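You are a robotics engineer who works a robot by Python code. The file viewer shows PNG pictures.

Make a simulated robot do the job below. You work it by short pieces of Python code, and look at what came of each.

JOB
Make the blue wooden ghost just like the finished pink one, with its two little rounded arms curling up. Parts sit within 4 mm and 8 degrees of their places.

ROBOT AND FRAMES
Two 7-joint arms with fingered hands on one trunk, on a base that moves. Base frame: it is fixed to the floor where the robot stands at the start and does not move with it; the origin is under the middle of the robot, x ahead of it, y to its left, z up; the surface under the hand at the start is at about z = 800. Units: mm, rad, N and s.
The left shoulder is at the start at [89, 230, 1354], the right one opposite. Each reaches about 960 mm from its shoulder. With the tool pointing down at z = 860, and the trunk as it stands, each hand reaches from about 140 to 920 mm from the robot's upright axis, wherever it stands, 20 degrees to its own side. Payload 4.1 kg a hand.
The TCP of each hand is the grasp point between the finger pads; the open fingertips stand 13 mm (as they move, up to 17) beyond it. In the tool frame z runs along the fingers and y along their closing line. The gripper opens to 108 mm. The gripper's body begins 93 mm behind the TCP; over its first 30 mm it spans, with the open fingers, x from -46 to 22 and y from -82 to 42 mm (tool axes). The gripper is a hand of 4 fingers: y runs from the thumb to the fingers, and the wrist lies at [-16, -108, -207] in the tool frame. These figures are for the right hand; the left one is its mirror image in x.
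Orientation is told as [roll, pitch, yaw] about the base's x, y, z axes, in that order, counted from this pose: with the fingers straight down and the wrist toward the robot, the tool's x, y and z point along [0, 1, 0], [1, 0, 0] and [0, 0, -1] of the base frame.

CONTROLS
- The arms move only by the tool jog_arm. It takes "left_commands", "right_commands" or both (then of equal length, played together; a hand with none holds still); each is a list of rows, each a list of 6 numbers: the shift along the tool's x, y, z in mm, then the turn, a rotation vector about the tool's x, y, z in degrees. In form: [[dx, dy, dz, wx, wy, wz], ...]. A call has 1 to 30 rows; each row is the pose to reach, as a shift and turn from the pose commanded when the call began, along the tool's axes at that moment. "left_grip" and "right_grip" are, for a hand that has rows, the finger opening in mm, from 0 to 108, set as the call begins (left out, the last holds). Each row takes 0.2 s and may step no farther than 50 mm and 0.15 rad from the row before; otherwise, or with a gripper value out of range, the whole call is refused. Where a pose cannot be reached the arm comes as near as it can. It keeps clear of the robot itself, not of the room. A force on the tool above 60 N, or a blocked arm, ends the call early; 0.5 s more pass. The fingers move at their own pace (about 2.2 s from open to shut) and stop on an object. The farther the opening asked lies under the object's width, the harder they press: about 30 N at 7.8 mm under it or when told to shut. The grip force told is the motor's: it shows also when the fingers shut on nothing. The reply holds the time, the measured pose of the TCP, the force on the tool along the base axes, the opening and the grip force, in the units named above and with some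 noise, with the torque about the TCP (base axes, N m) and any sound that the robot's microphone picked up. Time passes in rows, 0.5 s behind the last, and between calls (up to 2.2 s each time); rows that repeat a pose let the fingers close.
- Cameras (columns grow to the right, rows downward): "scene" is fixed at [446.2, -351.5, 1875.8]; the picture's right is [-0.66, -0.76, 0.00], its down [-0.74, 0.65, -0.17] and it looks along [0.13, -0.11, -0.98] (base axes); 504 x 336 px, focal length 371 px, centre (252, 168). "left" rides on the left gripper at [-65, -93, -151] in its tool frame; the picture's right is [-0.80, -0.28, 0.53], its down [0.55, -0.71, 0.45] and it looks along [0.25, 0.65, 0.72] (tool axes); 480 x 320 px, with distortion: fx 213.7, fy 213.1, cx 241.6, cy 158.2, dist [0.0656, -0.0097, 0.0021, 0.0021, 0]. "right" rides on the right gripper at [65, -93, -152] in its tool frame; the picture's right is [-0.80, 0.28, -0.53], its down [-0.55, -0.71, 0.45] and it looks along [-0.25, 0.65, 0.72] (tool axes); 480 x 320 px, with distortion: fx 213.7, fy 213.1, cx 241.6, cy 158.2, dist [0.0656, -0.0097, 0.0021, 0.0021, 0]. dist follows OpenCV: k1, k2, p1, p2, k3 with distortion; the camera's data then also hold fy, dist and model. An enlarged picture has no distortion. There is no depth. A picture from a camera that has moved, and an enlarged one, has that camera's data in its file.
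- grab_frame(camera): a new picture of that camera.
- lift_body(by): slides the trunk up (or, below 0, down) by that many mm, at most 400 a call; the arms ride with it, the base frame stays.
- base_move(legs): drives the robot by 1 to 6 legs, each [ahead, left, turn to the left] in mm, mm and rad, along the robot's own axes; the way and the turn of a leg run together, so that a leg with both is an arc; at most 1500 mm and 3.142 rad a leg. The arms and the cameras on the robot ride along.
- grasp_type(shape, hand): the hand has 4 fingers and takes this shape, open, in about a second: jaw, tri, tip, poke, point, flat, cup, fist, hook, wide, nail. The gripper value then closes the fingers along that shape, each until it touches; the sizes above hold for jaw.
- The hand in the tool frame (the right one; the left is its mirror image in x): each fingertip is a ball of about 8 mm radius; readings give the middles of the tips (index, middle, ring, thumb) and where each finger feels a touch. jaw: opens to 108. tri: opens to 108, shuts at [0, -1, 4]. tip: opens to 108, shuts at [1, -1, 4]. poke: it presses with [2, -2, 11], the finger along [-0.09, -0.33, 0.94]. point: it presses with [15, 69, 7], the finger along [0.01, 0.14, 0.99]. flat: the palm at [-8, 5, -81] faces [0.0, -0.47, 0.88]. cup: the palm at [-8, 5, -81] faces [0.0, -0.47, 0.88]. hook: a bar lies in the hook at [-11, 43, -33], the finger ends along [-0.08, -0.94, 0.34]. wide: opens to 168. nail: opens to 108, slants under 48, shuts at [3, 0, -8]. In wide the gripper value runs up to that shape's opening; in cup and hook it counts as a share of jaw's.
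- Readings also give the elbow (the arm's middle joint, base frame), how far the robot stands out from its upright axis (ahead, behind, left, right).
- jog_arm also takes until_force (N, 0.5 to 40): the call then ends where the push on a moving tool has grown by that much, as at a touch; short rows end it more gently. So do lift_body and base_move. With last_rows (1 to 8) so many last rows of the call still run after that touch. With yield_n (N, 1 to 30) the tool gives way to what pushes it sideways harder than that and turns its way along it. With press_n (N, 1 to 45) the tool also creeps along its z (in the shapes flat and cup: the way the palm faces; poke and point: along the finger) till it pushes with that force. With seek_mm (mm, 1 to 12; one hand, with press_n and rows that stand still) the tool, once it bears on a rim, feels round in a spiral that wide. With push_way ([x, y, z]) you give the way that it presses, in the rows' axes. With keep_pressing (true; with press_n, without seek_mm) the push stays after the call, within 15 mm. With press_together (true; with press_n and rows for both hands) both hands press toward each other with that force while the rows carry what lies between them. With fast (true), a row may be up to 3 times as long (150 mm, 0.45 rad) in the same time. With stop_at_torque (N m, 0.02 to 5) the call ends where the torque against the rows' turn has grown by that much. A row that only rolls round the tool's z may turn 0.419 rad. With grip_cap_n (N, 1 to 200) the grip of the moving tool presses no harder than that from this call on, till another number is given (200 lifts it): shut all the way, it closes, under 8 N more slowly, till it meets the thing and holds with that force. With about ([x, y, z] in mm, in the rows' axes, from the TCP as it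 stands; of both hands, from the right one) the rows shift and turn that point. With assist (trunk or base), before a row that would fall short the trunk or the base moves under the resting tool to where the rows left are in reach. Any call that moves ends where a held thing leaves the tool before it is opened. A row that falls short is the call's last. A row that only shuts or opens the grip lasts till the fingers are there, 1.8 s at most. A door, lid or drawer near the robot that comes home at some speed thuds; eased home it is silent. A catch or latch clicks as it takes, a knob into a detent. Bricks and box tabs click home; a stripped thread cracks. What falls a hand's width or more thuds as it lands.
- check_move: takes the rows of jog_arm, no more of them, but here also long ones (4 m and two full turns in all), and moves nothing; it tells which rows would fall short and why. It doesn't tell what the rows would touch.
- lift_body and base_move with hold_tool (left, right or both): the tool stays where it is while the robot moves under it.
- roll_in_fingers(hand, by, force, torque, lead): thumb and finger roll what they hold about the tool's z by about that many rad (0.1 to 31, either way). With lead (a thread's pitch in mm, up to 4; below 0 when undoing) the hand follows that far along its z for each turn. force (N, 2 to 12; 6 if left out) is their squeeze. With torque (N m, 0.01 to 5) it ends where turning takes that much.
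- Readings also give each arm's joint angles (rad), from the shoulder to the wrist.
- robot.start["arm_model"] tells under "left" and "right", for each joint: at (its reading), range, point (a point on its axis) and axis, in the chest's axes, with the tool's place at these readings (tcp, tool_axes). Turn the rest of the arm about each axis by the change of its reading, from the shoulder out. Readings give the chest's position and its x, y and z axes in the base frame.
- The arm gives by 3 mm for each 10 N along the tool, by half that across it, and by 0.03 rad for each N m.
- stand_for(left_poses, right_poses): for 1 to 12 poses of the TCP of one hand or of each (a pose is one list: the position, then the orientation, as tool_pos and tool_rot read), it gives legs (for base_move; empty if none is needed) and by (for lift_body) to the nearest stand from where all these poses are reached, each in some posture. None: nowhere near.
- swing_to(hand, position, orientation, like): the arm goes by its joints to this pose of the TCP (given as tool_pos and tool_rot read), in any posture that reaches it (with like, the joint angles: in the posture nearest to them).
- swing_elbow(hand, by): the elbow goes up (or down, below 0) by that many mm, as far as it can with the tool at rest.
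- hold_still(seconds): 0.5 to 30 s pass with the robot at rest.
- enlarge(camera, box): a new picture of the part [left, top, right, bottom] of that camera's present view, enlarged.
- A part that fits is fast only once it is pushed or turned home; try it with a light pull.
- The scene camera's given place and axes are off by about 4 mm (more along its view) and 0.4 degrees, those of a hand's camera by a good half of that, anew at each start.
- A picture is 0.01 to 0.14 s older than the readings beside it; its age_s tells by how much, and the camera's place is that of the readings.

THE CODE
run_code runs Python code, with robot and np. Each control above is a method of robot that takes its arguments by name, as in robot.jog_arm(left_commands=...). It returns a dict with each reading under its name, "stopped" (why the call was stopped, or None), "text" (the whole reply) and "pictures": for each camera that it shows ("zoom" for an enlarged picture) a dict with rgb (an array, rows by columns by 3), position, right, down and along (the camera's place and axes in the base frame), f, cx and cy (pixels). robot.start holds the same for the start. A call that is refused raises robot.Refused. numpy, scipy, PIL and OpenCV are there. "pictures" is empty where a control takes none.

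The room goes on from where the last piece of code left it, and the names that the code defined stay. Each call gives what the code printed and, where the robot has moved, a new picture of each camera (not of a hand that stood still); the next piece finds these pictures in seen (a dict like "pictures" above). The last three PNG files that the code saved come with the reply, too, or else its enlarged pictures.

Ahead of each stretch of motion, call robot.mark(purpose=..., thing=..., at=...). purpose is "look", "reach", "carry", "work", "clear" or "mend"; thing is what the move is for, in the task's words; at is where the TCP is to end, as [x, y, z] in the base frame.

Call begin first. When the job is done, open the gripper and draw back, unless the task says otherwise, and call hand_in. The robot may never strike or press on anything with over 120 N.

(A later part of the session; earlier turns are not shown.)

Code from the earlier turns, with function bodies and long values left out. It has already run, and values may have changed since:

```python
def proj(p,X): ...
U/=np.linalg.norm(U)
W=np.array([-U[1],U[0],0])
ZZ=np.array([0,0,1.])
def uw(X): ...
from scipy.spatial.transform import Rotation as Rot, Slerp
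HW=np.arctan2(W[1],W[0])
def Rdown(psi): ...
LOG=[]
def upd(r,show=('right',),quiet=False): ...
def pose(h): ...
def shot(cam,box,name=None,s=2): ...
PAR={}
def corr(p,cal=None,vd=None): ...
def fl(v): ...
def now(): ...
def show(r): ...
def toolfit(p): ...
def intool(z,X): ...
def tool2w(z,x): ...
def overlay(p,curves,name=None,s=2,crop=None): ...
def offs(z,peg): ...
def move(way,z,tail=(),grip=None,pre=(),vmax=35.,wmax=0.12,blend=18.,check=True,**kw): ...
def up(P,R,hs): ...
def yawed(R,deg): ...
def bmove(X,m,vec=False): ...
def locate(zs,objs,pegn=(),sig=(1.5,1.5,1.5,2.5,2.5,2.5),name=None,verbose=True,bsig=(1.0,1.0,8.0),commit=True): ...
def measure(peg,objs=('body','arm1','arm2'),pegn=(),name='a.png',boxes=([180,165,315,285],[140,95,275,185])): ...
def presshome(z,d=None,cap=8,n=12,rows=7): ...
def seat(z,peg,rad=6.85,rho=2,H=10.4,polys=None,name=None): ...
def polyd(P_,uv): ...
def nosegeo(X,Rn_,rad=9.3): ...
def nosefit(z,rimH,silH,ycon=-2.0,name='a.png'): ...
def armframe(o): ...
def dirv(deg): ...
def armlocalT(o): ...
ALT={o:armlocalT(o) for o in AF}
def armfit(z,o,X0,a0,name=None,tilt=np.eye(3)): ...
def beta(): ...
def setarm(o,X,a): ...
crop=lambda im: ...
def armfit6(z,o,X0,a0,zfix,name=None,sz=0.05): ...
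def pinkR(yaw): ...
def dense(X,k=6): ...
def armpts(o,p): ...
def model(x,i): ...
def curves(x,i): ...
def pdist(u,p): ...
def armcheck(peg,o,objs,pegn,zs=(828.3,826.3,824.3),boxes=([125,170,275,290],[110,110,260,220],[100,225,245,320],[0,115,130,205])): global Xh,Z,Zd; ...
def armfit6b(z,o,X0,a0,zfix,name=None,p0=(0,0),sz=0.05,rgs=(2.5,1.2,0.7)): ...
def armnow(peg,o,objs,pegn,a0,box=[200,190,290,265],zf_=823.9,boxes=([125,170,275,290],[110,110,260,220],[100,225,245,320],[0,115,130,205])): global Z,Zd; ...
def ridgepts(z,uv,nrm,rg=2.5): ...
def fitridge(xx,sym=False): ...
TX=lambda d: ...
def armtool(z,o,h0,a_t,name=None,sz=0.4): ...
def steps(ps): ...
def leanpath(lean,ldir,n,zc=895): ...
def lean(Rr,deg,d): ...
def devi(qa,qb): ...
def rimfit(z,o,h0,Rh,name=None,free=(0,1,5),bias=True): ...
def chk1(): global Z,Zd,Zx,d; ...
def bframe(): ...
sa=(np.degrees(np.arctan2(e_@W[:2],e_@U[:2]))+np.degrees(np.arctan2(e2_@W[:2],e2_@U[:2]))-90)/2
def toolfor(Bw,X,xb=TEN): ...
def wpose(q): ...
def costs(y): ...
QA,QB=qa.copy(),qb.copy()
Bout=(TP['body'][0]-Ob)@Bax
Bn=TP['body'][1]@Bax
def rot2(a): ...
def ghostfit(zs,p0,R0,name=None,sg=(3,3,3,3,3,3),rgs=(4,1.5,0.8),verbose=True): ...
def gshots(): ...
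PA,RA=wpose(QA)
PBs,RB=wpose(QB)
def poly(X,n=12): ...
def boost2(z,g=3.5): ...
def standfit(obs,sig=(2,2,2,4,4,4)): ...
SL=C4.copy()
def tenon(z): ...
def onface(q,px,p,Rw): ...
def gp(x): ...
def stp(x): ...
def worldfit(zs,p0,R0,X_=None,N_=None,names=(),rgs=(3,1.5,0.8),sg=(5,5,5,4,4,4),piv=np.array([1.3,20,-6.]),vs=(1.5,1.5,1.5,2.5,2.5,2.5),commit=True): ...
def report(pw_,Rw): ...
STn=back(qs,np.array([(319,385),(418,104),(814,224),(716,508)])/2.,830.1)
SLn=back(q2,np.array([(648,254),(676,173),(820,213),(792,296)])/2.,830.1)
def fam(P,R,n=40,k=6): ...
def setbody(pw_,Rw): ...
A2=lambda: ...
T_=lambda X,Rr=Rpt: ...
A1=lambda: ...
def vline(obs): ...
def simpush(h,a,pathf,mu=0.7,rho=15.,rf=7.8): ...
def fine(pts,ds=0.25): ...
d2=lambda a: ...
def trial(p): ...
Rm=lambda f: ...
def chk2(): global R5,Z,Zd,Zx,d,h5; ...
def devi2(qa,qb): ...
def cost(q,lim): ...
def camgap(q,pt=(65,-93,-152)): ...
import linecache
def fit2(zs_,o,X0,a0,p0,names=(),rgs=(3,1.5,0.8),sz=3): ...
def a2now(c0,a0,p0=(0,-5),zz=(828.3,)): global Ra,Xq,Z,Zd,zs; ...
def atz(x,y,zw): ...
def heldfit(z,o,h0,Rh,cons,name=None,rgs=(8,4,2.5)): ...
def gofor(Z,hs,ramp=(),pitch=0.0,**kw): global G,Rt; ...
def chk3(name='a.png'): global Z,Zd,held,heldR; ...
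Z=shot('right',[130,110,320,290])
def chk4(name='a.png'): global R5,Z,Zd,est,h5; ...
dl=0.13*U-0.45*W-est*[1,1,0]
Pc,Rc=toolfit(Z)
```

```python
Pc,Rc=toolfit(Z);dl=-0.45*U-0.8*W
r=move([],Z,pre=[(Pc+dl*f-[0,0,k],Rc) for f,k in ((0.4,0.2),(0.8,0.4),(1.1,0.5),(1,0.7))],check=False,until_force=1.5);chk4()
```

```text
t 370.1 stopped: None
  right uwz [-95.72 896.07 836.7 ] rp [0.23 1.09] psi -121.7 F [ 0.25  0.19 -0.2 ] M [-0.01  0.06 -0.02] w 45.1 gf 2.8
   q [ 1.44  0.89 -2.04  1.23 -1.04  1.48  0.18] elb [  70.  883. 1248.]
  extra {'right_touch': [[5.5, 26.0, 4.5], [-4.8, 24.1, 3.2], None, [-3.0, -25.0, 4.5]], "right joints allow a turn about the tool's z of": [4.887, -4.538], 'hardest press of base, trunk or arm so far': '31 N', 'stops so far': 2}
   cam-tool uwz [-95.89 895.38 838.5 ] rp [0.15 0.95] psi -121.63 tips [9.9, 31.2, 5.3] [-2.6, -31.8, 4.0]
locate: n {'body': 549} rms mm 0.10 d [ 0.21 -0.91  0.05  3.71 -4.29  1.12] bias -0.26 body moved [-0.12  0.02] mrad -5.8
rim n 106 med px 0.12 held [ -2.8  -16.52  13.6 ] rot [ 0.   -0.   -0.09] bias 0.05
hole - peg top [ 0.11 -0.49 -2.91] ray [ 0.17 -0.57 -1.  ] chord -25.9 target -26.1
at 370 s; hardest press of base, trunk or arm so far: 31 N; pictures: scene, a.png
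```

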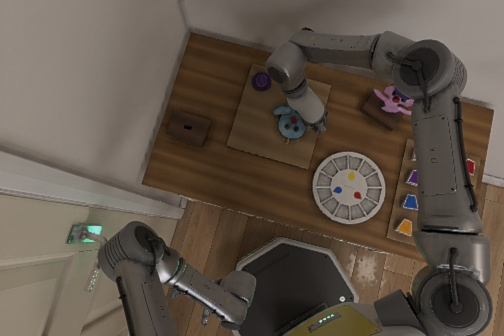

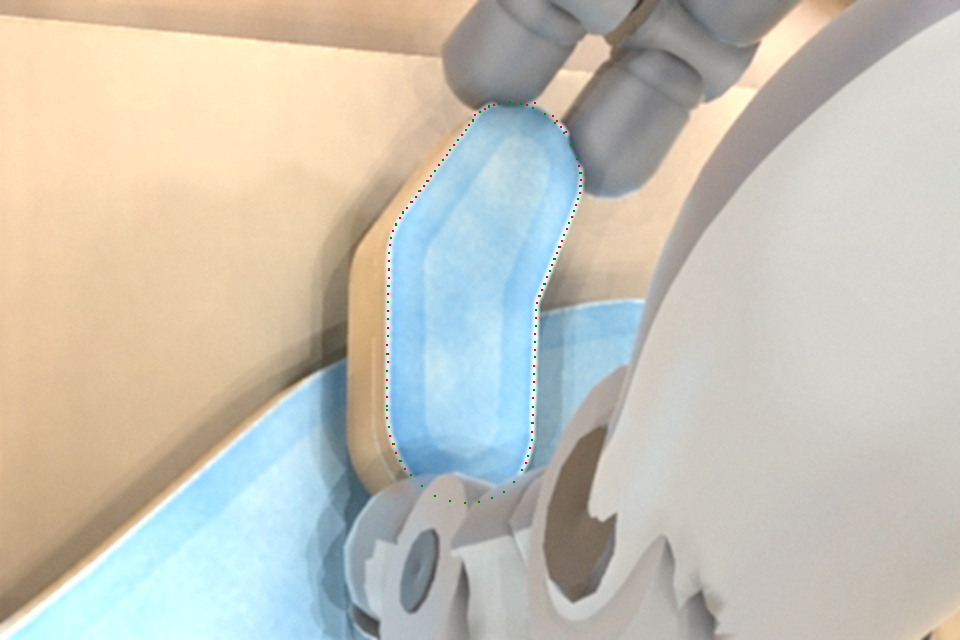

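```python
Pc,Rc=toolfit(Z)
r=move([],Z,pre=up(Pc+0.1*U+0.15*W,Rc,[-0.7,-1.4,-2.1,-2.8,-3.4,-4.0]),check=False,until_force=1.8);chk4()
```

```text
t 371.5 stopped: None
  right uwz [-96.64 895.98 834.  ] rp [0.17 1.09] psi -121.7 F [-0.13 -1.25  0.3 ] M [-0.01  0.01  0.02] w 44.2 gf 2.1
   q [ 1.43  0.88 -2.04  1.22 -1.05  1.48  0.18] elb [  70.  881. 1245.]
  extra {'right_touch': [[5.9, 26.5, 5.0], [-5.3, 24.1, 5.3], None, [-2.4, -24.2, 4.2]], "right joints allow a turn about the tool's z of": [4.887, -4.538], 'hardest press of base, trunk or arm so far': '31 N', 'stops so far': 2}
   cam-tool uwz [-96.4  896.06 835.23] rp [0.2  0.96] psi -121.60 tips [9.9, 31.2, 5.3] [-2.6, -31.8, 4.0]
locate: n {'body': 553} rms mm 0.10 d [-0.05 -1.21  0.05  3.96 -1.94  2.13] bias -0.27 body moved [-0.16 -0.02] mrad -1.3
rim n 103 med px 0.10 held [ -3.07 -16.09  13.6 ] rot [ 0.   -0.    0.32] bias 0.02
hole - peg top [ 0.28 -0.3  -6.01] ray [ 0.17 -0.58 -1.  ] chord -25.6 target -26.2
at 372 s; hardest press of base, trunk or arm so far: 31 N; pictures: scene, right, a.png
```

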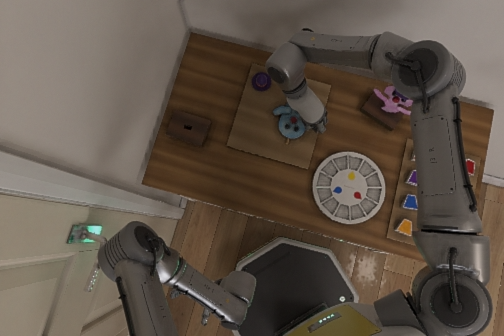

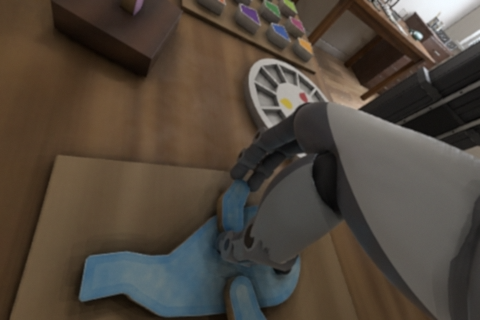

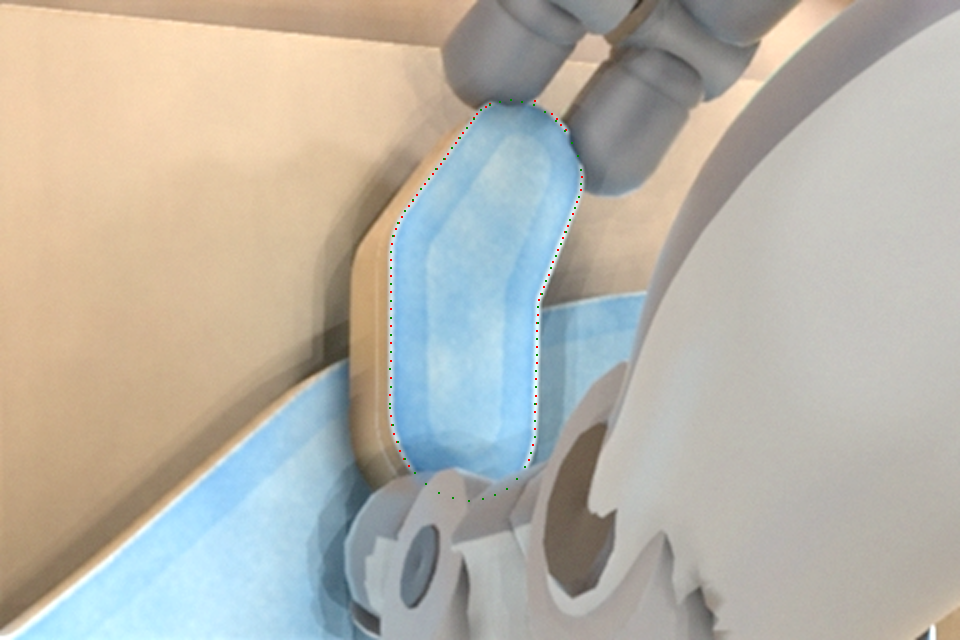

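```python
robot.mark(purpose='work',thing='right arm of the ghost, press onto its peg',at=fl(pose('right')[0]-[0,0,1.5]))
r=upd(robot.jog_arm(right_commands=[[0,0,0,0,0,0]]*2+[[0,0,0,1.8*f,0,0] for f in (.25,.5,.75,1,1)],about=[0,-35,12],press_n=8,right_grip=0,grip_cap_n=8));show(r)
chk4()
```

```text
t 373.1 stopped: None
  right uwz [-97.18 895.02 831.4 ] rp [0.29 2.64] psi -122.0 F [ 1.3  -0.05  7.5 ] M [-0.03 -0.06  0.  ] w 43.0 gf 8.1
   q [ 1.43  0.89 -2.03  1.24 -1.06  1.45  0.19] elb [  74.  882. 1248.]
  extra {'right_touch': [[6.7, 26.1, 5.1], [-5.2, 24.8, 4.1], None, [-2.4, -26.1, 4.0]], "right joints allow a turn about the tool's z of": [5.061, -2.793], 'heard': 'snap', 'hardest press of base, trunk or arm so far': '31 N', 'stops so far': 2}
   cam-tool uwz [-96.44 894.63 831.58] rp [0.3  2.61] psi -121.75 tips [10.6, 30.1, 4.0] [-3.0, -31.2, 3.8]
locate: n {'body': 561} rms mm 0.10 d [ 0.14  0.42 -1.95 13.85  1.08 15.55] bias -0.26 body moved [ 0.16 -0.11] mrad 1.5
rim n 101 med px 0.11 held [ -3.34 -14.39  13.6 ] rot [ 0.   -0.    0.42] bias 0.24
hole - peg top [ 0.9  -1.76 -8.06] ray [ 0.16 -0.56 -1.  ] chord -26.0 target -26.1
at 373 s; hardest press of base, trunk or arm so far: 31 N; pictures: scene, a.png
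```

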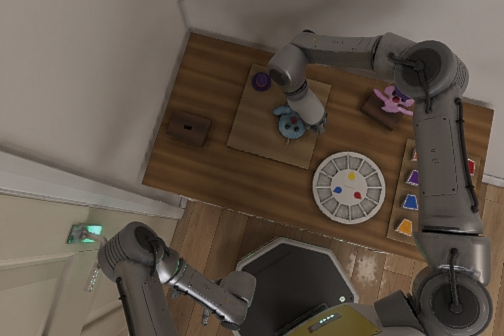

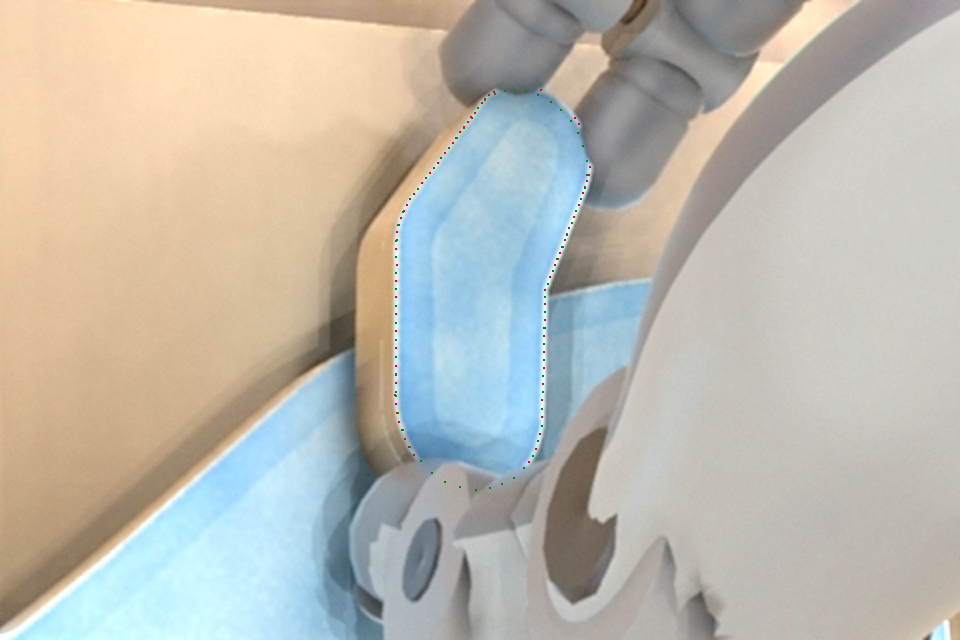

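```python
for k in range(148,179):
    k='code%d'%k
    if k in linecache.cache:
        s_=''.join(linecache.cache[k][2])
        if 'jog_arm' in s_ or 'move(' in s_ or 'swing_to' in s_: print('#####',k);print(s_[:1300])
for i in range(93,110):
    L=LOG[i];rp=np.array(L['right_tool_rot'])
    print(i,L['t'],uw(np.array(L['right_tool_pos'])),np.degrees(rp[:2]).round(1),'psi %.1f'%((np.degrees(rp[2]-HW)+180)%360-180),uw(np.array(L['right_wrist_force'])),L['right_gripper_width'],L['right_grasp_force'],L.get('heard'))
```

```text
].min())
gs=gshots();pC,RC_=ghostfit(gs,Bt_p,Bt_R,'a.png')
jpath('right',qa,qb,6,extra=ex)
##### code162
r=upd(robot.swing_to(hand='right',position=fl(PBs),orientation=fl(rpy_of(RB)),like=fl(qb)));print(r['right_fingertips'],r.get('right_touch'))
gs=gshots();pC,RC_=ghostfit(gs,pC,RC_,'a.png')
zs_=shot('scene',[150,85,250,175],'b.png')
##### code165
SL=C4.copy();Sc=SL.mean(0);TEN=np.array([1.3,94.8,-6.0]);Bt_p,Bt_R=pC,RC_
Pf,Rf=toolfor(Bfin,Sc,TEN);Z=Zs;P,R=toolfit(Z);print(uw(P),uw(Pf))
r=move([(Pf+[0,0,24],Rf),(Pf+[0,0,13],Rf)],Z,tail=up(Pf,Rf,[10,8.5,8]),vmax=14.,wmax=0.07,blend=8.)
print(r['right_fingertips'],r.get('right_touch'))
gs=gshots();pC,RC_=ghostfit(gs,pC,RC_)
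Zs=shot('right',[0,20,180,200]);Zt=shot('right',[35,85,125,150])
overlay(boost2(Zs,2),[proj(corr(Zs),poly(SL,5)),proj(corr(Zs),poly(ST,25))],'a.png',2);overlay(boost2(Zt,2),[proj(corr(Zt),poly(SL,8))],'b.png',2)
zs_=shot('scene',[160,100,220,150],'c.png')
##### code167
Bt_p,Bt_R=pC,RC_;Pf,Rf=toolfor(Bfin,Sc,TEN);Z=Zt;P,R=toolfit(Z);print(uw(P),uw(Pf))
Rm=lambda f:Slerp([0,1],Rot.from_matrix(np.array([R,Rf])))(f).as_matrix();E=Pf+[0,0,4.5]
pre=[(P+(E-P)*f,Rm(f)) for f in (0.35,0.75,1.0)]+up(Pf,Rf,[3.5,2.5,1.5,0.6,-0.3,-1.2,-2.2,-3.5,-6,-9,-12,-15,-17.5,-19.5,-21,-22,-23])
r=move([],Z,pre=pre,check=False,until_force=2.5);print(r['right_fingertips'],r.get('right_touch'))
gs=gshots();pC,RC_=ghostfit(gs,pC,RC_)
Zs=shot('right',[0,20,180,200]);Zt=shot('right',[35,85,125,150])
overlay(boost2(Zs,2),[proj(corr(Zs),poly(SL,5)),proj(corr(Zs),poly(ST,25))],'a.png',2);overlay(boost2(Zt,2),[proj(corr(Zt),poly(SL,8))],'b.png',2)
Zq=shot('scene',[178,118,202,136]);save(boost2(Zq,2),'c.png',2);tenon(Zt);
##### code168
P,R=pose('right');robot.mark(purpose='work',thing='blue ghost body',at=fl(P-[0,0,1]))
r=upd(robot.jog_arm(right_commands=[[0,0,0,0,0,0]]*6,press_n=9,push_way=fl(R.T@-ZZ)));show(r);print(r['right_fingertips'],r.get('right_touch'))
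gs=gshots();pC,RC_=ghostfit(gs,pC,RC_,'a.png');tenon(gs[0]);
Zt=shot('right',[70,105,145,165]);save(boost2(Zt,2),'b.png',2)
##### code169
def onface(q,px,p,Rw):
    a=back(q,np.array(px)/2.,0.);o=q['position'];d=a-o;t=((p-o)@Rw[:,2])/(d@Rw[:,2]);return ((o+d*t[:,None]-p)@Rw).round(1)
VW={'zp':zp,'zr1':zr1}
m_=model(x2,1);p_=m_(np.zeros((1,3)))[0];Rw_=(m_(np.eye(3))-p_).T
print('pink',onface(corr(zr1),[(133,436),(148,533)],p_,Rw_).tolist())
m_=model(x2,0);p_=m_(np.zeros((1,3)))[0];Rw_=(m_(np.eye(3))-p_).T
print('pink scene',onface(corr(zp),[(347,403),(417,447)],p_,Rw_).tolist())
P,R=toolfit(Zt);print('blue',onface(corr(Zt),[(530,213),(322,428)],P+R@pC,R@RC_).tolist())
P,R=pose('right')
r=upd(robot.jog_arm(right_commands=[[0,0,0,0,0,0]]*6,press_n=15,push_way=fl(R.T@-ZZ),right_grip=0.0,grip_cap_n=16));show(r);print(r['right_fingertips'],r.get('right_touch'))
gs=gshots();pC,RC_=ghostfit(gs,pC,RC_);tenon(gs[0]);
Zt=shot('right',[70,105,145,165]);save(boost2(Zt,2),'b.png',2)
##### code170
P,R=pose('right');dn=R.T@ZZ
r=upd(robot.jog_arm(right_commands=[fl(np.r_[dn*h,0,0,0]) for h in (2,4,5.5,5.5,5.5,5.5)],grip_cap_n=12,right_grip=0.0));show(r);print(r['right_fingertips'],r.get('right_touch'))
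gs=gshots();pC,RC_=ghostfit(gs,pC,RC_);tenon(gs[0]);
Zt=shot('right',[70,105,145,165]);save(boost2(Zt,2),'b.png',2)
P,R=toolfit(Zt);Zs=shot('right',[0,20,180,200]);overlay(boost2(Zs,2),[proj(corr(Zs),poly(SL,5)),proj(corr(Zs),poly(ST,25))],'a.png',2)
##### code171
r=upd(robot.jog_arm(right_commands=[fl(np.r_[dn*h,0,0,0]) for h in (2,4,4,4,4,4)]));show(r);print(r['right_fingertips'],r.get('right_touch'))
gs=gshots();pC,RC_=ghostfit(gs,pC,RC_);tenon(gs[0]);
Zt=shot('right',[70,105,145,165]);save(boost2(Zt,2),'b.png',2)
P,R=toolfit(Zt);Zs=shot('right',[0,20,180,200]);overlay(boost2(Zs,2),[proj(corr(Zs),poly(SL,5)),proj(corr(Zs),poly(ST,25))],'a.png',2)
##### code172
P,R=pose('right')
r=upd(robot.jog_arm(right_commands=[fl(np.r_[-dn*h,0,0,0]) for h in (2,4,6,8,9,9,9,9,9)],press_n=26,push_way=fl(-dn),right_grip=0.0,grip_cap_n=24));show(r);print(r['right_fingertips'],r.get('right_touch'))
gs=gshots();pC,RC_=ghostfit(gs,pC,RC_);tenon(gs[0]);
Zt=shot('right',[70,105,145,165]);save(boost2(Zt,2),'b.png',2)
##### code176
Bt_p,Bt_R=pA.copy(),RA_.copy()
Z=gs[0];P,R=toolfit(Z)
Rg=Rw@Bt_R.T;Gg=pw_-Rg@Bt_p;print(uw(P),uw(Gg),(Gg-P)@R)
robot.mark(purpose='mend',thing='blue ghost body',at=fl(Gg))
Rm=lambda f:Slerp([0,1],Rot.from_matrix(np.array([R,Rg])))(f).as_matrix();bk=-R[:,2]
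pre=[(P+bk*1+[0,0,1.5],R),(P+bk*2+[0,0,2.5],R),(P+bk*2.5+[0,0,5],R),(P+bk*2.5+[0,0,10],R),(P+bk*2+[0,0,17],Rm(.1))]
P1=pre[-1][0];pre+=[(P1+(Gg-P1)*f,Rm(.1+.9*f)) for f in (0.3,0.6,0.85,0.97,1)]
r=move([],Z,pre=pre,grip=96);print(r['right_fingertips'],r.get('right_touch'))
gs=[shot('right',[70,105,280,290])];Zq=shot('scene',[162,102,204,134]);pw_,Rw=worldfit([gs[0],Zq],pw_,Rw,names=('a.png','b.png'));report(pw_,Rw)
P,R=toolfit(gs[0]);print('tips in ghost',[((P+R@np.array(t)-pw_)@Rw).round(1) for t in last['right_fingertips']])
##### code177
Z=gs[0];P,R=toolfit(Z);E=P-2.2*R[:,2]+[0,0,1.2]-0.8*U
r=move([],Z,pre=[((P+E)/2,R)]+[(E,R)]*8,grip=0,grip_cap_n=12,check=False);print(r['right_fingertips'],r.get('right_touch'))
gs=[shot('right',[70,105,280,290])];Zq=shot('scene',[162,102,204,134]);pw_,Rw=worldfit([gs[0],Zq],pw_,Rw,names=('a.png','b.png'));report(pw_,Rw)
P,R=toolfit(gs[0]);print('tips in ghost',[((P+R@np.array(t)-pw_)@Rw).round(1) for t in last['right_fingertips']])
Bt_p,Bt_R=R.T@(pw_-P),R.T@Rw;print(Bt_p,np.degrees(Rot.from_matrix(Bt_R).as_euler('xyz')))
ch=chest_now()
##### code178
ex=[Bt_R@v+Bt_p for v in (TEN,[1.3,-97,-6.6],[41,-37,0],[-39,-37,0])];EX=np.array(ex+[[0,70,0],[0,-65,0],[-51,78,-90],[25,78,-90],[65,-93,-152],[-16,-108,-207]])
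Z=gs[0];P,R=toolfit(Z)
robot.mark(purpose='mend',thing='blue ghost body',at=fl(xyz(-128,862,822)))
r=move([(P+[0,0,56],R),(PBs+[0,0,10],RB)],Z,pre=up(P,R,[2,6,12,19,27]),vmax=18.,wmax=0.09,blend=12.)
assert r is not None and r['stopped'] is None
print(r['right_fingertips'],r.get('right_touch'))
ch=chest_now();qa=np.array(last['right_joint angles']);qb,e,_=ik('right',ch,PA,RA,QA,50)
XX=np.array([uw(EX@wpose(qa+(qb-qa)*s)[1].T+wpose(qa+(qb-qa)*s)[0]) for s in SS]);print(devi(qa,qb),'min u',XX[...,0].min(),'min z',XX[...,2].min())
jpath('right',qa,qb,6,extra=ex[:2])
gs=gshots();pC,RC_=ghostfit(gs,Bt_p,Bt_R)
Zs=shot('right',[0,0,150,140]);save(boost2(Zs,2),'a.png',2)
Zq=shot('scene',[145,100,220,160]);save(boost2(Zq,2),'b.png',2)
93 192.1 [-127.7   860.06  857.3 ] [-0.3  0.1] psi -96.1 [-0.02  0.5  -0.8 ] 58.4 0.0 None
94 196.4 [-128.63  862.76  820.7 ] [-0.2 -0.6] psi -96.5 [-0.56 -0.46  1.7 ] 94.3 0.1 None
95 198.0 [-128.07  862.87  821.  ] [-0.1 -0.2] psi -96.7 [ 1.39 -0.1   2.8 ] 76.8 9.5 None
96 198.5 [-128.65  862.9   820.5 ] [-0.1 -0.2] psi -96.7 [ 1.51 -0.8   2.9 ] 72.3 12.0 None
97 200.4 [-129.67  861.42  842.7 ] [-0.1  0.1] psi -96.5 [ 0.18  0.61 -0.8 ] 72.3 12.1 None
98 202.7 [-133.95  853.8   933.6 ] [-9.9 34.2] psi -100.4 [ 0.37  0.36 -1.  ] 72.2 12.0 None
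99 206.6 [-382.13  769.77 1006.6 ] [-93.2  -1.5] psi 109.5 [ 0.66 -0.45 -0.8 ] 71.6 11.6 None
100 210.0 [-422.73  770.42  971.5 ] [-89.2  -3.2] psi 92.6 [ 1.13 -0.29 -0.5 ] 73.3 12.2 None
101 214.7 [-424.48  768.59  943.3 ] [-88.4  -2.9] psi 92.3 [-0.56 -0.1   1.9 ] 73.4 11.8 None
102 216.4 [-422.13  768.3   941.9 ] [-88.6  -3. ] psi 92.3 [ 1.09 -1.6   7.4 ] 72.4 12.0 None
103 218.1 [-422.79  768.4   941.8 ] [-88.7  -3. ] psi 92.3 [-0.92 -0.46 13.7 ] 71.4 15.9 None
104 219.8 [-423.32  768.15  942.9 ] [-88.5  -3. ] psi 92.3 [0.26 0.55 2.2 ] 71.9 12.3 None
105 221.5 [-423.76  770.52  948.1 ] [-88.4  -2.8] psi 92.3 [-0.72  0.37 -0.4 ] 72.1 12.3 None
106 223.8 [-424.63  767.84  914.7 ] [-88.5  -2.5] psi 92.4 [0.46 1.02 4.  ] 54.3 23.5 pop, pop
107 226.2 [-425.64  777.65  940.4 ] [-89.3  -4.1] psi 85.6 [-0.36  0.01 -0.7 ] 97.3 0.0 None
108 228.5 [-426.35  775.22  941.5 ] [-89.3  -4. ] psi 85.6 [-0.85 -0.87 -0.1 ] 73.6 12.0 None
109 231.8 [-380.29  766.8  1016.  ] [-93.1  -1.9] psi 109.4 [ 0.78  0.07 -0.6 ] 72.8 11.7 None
at 373 s; hardest press of base, trunk or arm so far: 31 N; pictures: none, as the robot has not moved
```

```python
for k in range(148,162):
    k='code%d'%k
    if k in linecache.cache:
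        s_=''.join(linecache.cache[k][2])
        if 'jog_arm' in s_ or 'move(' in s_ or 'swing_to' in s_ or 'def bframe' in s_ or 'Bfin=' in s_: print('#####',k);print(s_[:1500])
print(QA.round(2),QB.round(2),uw(PA),uw(PBs))
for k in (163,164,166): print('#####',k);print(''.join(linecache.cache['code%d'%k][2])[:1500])
```

```text
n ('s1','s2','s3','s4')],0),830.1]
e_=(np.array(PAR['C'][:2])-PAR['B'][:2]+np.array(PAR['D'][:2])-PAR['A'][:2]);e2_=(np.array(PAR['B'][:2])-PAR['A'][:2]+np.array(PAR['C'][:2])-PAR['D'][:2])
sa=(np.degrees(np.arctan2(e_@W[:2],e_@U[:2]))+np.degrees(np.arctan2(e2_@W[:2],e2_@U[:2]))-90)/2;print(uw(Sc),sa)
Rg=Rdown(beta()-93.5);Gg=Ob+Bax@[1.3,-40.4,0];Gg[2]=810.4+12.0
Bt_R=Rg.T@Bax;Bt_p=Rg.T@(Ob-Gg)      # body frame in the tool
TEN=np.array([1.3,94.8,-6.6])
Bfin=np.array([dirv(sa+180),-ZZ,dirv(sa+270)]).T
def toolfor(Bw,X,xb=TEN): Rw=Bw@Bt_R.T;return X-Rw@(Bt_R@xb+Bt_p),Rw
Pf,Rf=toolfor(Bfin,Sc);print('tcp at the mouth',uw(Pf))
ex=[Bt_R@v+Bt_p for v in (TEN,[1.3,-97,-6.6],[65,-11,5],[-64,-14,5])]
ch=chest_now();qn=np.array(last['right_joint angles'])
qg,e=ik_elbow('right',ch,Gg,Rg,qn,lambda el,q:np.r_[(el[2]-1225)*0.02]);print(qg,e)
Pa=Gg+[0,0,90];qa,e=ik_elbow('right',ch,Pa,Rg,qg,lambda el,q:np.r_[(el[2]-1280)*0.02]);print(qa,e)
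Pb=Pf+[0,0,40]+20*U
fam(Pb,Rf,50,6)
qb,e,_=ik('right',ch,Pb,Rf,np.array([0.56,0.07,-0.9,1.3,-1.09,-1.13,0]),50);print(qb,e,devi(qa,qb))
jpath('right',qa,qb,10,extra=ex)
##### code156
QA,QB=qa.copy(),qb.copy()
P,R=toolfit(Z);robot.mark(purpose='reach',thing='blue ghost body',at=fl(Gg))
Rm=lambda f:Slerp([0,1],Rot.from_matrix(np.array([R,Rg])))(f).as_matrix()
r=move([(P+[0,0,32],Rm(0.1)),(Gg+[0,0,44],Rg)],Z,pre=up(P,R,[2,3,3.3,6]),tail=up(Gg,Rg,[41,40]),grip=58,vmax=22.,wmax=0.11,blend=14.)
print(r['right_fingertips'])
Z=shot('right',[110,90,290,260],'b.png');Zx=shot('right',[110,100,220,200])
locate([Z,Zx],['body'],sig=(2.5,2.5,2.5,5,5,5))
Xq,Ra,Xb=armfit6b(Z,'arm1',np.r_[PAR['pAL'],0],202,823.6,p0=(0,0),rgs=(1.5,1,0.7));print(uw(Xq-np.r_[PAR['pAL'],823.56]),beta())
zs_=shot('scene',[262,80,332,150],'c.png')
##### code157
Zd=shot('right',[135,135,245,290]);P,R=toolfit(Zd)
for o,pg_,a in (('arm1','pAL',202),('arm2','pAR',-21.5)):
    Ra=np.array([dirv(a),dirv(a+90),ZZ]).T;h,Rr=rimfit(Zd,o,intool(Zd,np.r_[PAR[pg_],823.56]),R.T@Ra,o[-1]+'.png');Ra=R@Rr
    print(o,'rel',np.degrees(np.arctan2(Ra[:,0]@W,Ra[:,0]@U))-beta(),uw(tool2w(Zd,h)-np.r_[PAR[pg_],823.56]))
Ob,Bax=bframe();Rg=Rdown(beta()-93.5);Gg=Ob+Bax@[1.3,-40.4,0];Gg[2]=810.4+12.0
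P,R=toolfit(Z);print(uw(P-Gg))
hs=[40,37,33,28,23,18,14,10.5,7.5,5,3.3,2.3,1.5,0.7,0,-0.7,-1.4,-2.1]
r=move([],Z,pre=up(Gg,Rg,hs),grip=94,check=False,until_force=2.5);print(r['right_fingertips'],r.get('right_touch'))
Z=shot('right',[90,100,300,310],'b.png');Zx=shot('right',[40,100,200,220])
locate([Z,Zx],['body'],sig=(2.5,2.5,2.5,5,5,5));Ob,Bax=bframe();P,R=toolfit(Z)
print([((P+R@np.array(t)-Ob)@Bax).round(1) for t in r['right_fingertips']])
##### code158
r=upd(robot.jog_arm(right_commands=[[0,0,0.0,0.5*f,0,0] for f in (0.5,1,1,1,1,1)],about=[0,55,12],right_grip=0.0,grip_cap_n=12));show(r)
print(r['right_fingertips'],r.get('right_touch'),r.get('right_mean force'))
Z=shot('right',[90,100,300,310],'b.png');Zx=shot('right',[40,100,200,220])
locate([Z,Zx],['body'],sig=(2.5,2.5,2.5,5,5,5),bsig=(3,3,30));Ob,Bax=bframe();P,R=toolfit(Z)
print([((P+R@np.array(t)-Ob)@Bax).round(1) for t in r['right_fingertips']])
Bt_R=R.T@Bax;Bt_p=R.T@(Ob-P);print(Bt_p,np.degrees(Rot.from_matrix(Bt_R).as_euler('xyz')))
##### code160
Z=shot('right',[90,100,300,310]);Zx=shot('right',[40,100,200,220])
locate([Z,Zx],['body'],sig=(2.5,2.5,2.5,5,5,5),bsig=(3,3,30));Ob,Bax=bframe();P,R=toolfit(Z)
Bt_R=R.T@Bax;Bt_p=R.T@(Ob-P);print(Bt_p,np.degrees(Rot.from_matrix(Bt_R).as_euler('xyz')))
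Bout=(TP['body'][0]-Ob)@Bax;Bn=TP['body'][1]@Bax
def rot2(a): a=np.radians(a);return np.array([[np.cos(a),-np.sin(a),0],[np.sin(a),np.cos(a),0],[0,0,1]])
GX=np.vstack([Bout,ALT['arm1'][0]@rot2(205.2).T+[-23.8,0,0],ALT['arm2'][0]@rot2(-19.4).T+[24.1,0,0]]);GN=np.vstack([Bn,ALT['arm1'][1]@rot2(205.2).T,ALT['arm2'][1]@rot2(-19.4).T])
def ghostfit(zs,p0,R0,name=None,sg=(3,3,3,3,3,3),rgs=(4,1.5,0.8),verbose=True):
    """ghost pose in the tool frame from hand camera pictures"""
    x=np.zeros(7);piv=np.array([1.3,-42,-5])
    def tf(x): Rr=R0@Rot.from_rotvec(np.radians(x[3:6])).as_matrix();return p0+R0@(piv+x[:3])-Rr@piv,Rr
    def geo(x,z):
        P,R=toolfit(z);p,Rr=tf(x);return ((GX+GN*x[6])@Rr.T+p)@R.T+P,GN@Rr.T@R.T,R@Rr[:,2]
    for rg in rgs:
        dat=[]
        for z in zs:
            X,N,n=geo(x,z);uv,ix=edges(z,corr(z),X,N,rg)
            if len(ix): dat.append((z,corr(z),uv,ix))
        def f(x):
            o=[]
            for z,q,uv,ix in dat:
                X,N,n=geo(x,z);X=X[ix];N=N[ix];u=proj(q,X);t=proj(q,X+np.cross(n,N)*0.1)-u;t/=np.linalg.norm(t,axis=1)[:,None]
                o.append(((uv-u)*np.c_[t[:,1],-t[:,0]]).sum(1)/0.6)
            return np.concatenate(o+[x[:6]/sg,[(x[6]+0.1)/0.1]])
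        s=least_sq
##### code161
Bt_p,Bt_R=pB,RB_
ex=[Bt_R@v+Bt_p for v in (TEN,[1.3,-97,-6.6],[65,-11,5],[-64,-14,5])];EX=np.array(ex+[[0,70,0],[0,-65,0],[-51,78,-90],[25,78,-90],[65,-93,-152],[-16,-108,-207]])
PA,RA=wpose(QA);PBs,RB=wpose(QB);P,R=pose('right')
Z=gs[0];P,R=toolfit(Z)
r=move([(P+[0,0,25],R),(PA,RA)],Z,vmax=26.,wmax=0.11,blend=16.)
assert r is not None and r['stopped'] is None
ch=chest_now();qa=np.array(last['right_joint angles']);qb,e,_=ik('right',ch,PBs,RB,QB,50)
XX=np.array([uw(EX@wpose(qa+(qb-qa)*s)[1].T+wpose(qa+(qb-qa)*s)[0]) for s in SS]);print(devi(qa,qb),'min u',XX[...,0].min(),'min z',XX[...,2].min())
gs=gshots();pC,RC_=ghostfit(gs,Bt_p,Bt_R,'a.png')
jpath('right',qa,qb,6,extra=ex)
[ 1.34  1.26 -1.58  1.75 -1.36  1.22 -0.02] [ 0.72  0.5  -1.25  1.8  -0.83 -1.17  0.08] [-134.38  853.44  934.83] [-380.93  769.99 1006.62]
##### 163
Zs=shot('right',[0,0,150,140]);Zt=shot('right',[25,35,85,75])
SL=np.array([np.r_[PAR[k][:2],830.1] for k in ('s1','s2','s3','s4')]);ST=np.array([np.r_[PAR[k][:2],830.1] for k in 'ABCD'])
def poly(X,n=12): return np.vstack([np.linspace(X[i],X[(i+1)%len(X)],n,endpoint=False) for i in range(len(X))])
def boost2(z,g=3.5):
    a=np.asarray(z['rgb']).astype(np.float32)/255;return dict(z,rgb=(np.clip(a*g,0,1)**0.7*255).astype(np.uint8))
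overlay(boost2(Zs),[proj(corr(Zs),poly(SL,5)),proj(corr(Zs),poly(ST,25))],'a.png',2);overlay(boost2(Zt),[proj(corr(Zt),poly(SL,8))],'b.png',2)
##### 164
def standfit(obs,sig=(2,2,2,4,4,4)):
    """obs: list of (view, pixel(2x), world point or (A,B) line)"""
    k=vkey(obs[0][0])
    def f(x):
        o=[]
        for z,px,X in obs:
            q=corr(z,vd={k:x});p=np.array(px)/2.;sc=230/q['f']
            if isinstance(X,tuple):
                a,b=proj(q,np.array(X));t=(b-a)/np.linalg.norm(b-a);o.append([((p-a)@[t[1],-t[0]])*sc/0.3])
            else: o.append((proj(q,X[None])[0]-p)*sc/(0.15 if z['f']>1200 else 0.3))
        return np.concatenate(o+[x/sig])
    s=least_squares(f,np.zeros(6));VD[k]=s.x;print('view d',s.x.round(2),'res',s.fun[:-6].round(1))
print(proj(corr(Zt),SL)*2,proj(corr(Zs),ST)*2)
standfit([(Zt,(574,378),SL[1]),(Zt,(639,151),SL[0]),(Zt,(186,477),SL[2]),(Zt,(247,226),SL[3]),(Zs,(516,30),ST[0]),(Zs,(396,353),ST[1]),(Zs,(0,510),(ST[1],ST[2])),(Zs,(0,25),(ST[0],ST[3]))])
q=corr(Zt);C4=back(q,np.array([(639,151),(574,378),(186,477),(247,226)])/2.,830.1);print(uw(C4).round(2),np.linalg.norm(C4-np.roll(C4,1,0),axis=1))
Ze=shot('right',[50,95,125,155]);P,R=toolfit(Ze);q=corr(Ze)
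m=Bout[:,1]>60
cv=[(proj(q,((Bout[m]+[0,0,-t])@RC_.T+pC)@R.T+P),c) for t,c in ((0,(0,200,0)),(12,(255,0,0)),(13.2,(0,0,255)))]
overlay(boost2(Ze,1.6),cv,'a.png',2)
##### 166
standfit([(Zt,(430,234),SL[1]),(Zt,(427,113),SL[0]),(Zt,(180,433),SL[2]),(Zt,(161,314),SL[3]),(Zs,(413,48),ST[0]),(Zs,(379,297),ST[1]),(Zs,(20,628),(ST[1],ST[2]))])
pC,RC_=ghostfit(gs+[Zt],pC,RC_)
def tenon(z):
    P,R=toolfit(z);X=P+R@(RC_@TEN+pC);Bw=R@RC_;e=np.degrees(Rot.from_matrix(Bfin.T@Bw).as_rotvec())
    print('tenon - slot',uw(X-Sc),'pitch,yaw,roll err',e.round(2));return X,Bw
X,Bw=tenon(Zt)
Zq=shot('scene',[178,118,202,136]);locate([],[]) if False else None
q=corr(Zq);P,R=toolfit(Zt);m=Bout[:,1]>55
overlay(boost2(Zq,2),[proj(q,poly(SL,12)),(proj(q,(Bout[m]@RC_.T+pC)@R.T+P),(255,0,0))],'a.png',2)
at 373 s; hardest press of base, trunk or arm so far: 31 N; pictures: none, as the robot has not moved
```

```python
Ob,Bax=bframe();Rg=Rdown(beta()-93.5);Gg=Ob+Bax@[1.3,-40.4,0];Gg[2]=822.4
Pc,Rc=toolfit(Z);sl=Slerp([0,1],Rot.from_matrix([Rc,Rg]))
robot.mark(purpose='reach',thing='blue ghost body',at=fl(Gg))
r=move([(Pc+[0,0,32],sl(0.1).as_matrix()),(Gg+[0,0,44],Rg)],Z,pre=up(Pc,Rc,[0.8,1.8,2.4,3,6]),tail=up(Gg,Rg,[41,40]),grip=58,vmax=22.,wmax=0.11,blend=14.)
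Z=shot('right',[110,90,290,260],'b.png');Zx=shot('right',[110,100,220,200])
locate([Z,Zx],['body'],sig=(2.5,2.5,2.5,5,5,5))
Zd=shot('right',[135,135,245,290]);Pc,Rc=toolfit(Zd)
for o,pg_,a in (('arm1','pAL',203),('arm2','pAR',-26)):
    Ra=np.array([dirv(a),dirv(a+90),ZZ]).T;h,Rr=rimfit(Zd,o,intool(Zd,np.r_[PAR[pg_],823.56]),Rc.T@Ra);Ra=Rc@Rr
    print(o,'rel',np.degrees(np.arctan2(Ra[:,0]@W,Ra[:,0]@U))-beta(),uw(tool2w(Zd,h)-np.r_[PAR[pg_],823.56]))
zs_=shot('scene',[262,80,332,150],'c.png')
```

```text
t 378.1 stopped: None
  right uwz [-133.13  860.64  857.3 ] rp [-0.17  1.6 ] psi -94.7 F [ 0.43 -0.78 -0.3 ] M [-0.04  0.01 -0.01] w 58.2 gf 0.1
   q [ 1.53  0.8  -2.03  1.36 -1.24  1.5   0.01] elb [  26.  870. 1272.]
  extra {"right joints allow a turn about the tool's z of": [5.236, -4.189], 'hardest press of base, trunk or arm so far': '31 N', 'stops so far': 2}
   cam-tool uwz [-134.84  861.26  859.79] rp [-0.32  1.56] psi -94.70 tips [10.1, 35.7, 5.2] [-3.7, -38.2, 3.6]
locate: n {'body': 466} rms mm 0.10 d [ 0.06 -3.44  0.57 -2.97 -3.82  1.83] bias -0.19 body moved [-0.29 -0.12] mrad 6.4
rim n 140 med px 0.12 held [ 38.62 -27.7   37.55] rot [-0.   -0.    0.81] bias -0.32
arm1 rel -154.86881366495075 [ 0.31 -0.06 -0.01]
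rim n 135 med px 0.09 held [41.53 19.97 36.05] rot [-0.    0.    0.28] bias -0.13
arm2 rel -24.40460494285802 [ 0.19  0.07 -0.01]
at 378 s; hardest press of base, trunk or arm so far: 31 N; pictures: scene, right, b.png, c.png
```

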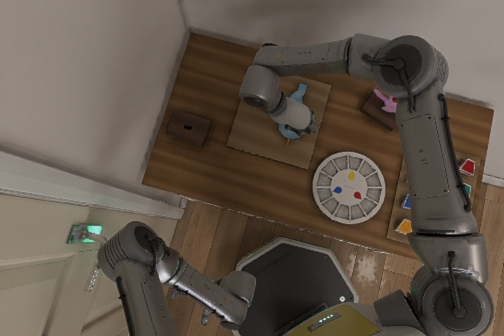

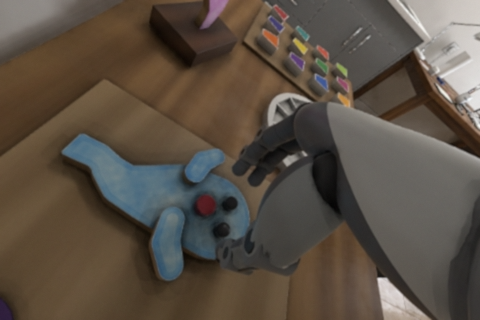

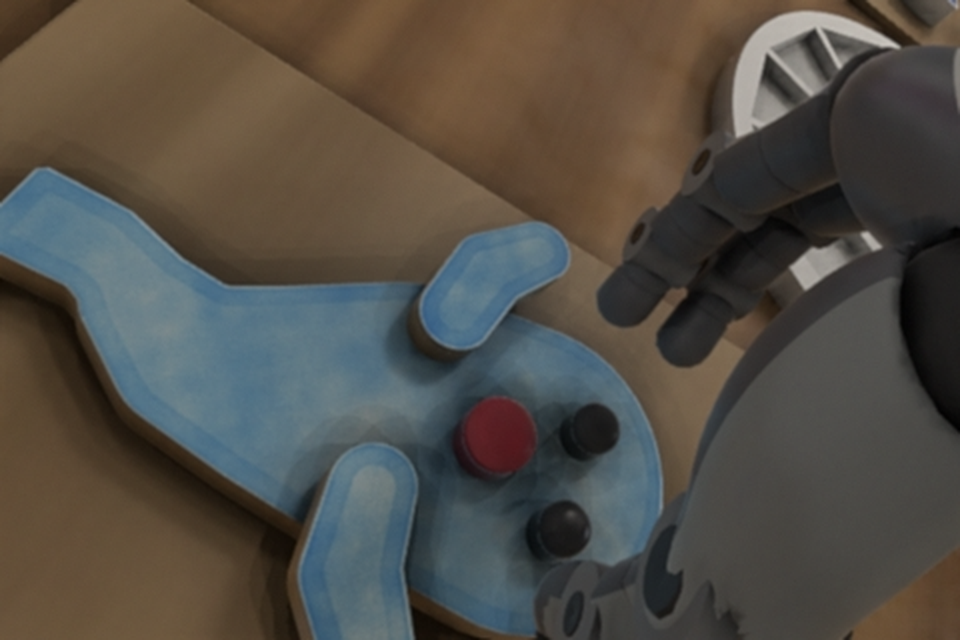

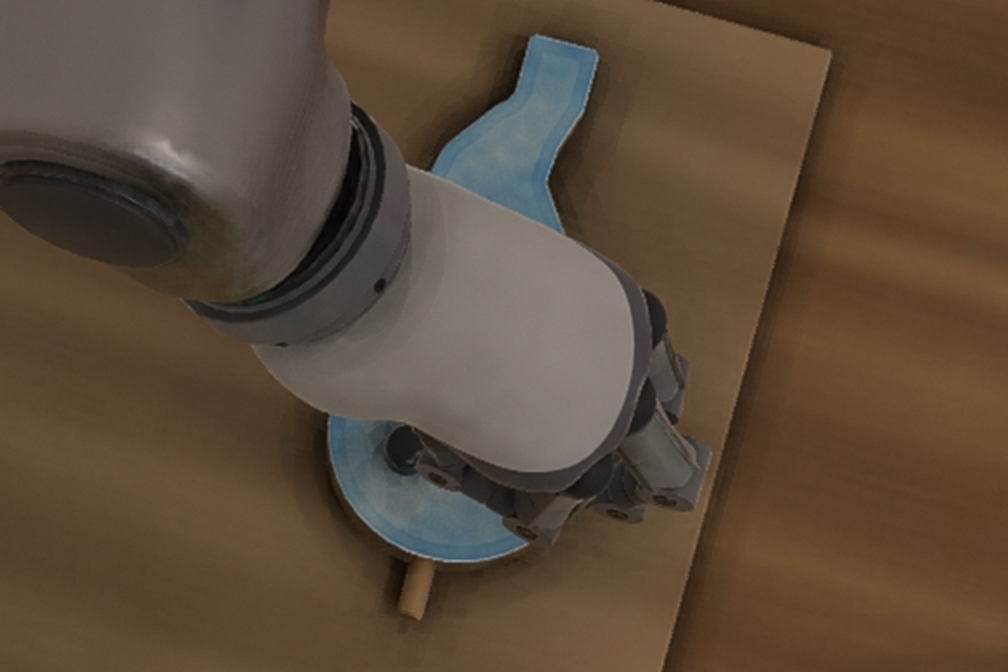

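```python
Ob,Bax=bframe();Rg=Rdown(beta()-93.5)@TX(-0.4);Gg=Ob+Bax@[1.3,-41.6,0];Gg[2]=822.4
print(uw(toolfit(Z)[0]-Gg))
hs=[36,34,31,27,22.5,18,14,10.5,7.5,5,3.3,2.3,1.5,0.7,0,-0.7,-1.4,-2.1]
r=move([],Z,pre=up(Gg,Rg,hs),grip=94,check=False,until_force=2.5)
Z=shot('right',[90,100,300,310],'b.png');Zx=shot('right',[40,100,200,220])
locate([Z,Zx],['body'],sig=(2.5,2.5,2.5,5,5,5));Ob,Bax=bframe();Pc,Rc=toolfit(Z)
print([((Pc+Rc@np.array(t)-Ob)@Bax).round(1) for t in r['right_fingertips']])
```

```text
[ 1.58  1.37 37.92]
t 382.3 stopped: stopped in row 18 (right hand): the force on the tool changed by as much as was asked; the commanded pose now lies on the row's line, as far along as the tool got
  right uwz [-136.68  860.42  819.9 ] rp [ 0.   -0.92] psi -94.7 F [-0.3   0.45 -0.4 ] M [-0.03 -0.06 -0.04] w 94.9 gf 0.1
   q [ 1.47  0.72 -2.04  1.26 -1.24  1.51 -0.01] elb [  10.  862. 1238.]
  extra {'right_touch': [None, [-12.1, 56.1, 12.7], None, None], "right joints allow a turn about the tool's z of": [5.411, -4.189], 'hardest press of base, trunk or arm so far': '31 N', 'stops so far': 2, 'stopped in row 18 (right hand)': "the force on the tool changed by as much as was asked; the commanded pose now lies on the row's line, as far along as the tool got"}
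   cam-tool uwz [-136.86  860.58  821.21] rp [-0.11 -0.78] psi -94.64 tips [9.9, 54.6, 4.8] [-6.1, -54.1, 3.0]
locate: n {'body': 488} rms mm 0.10 d [ 0.26 -3.76  0.93 -2.84 -3.25  0.39] bias -0.20 body moved [-0.33 -0.07] mrad 2.6
[array([ 56.8, -34.5,  -5.9]), array([ 56.2, -53.4,  -5.3]), array([ -7.6, -67. ,  58.5]), array([-52.7, -43.9,  -5.2])]
at 382 s; hardest press of base, trunk or arm so far: 31 N; pictures: scene, right, b.png
```

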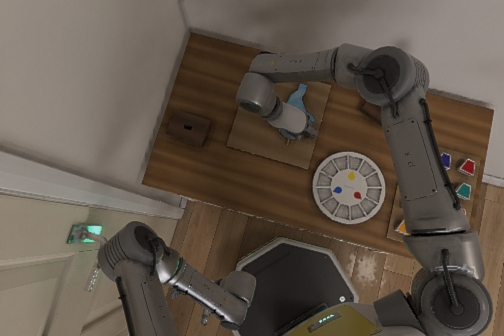

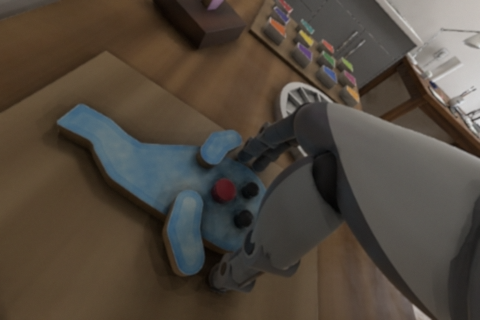

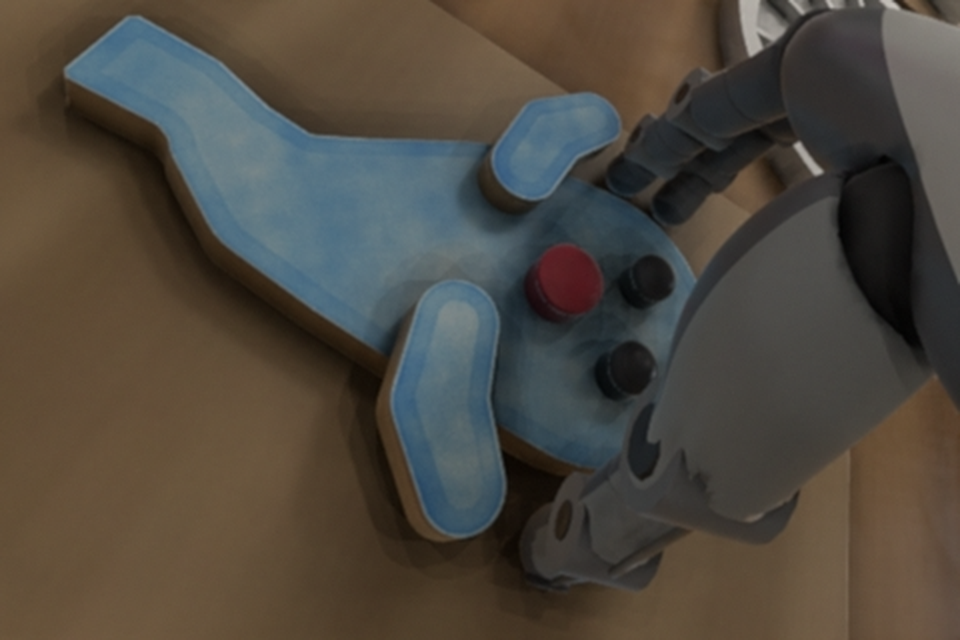

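```python
r=upd(robot.jog_arm(right_commands=[[0,0,0.5,0,0,0]]*9,right_grip=0.0,grip_cap_n=12));show(r)
Z=shot('right',[90,100,300,310],'b.png');Zx=shot('right',[40,100,200,220])
locate([Z,Zx],['body'],sig=(2.5,2.5,2.5,5,5,5),bsig=(3,3,30));Ob,Bax=bframe();Pc,Rc=toolfit(Z)
print([((Pc+Rc@np.array(t)-Ob)@Bax).round(1) for t in r['right_fingertips']])
Bt_R=Rc.T@Bax;Bt_p=Rc.T@(Ob-Pc);print(Bt_p,np.degrees(Rot.from_matrix(Bt_R).as_euler('xyz')))
GX=np.vstack([Bout,ALT['arm1'][0]@rot2(205.1).T+[-23.8,0,0],ALT['arm2'][0]@rot2(-24.4).T+[24.1,0,0]]);GN=np.vstack([Bn,ALT['arm1'][1]@rot2(205.1).T,ALT['arm2'][1]@rot2(-24.4).T])
gs=gshots();pC,RC_=ghostfit(gs,Bt_p,Bt_R,'a.png')
Zq=shot('scene',[160,105,217,150]);q=corr(Zq);overlay(boost2(Zq,2.5),[proj(q,poly(SLn,8)),proj(q,poly(STn,25))],'c.png',2)
print(uw(SLn).round(1),uw(STn).round(1),uw(SL).round(1),sa)
```

```text
t 384.6 stopped: None
  right uwz [-137.04  860.42  820.3 ] rp [ 0.   -0.63] psi -94.8 F [-0.85  0.71  2.1 ] M [-0.    0.1  -0.01] w 73.0 gf 12.3
   q [ 1.47  0.73 -2.04  1.26 -1.24  1.5  -0.01] elb [  13.  864. 1240.]
  extra {'left_mean force': [0.13, -0.16, 0.0], 'right_mean force': [0.25, 0.29, 1.48], 'right_touch': [[8.5, 40.6, 3.9], [-6.5, 37.9, 4.5], None, [-3.6, -39.4, 3.3]], "right joints allow a turn about the tool's z of": [5.411, -4.189], 'hardest press of base, trunk or arm so far': '31 N', 'stops so far': 2}
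   cam-tool uwz [-135.55  859.87  820.4 ] rp [-0.12 -0.59] psi -94.53 tips [8.8, 46.0, 4.2] [-4.8, -44.1, 3.8]
locate: n {'body': 473} rms mm 0.10 d [ 1.11 -2.24 -1.15 -2.68 -6.09 -0.03] bias -0.19 body moved [-1.16 -0.46] mrad -5.3
[array([ 48.3, -35.3,  -5.4]), array([ 44.3, -53.7,  -5.2]), array([ -6.1, -68. ,  67.9]), array([-42.4, -44.2,  -5.5])]
[41.53 -4.05 -1.43] [179.93  -0.28  87.02]
ghostfit n 982 med px 0.19 shift [ 0.31 -0.01 -0.44] rot [ 0.2  -0.07  0.16] tenon in tool [136.25  -7.78   4.65]
[[-438.8  776.   830.1]
 [-438.3  789.3  830.1]
 [-415.3  788.7  830.1]
 [-415.8  775.1  830.1]] [[-483.   745.4  830.1]
 [-479.8  824.9  830.1]
 [-370.2  819.5  830.1]
 [-374.1  739.9  830.1]] [[-435.6  770.4  830.1]
 [-436.5  784.2  830.1]
 [-412.3  784.9  830.1]
 [-411.8  771.2  830.1]] 2.1482119230796
at 385 s; hardest press of base, trunk or arm so far: 31 N; pictures: scene, right, b.png, a.png, c.png
```

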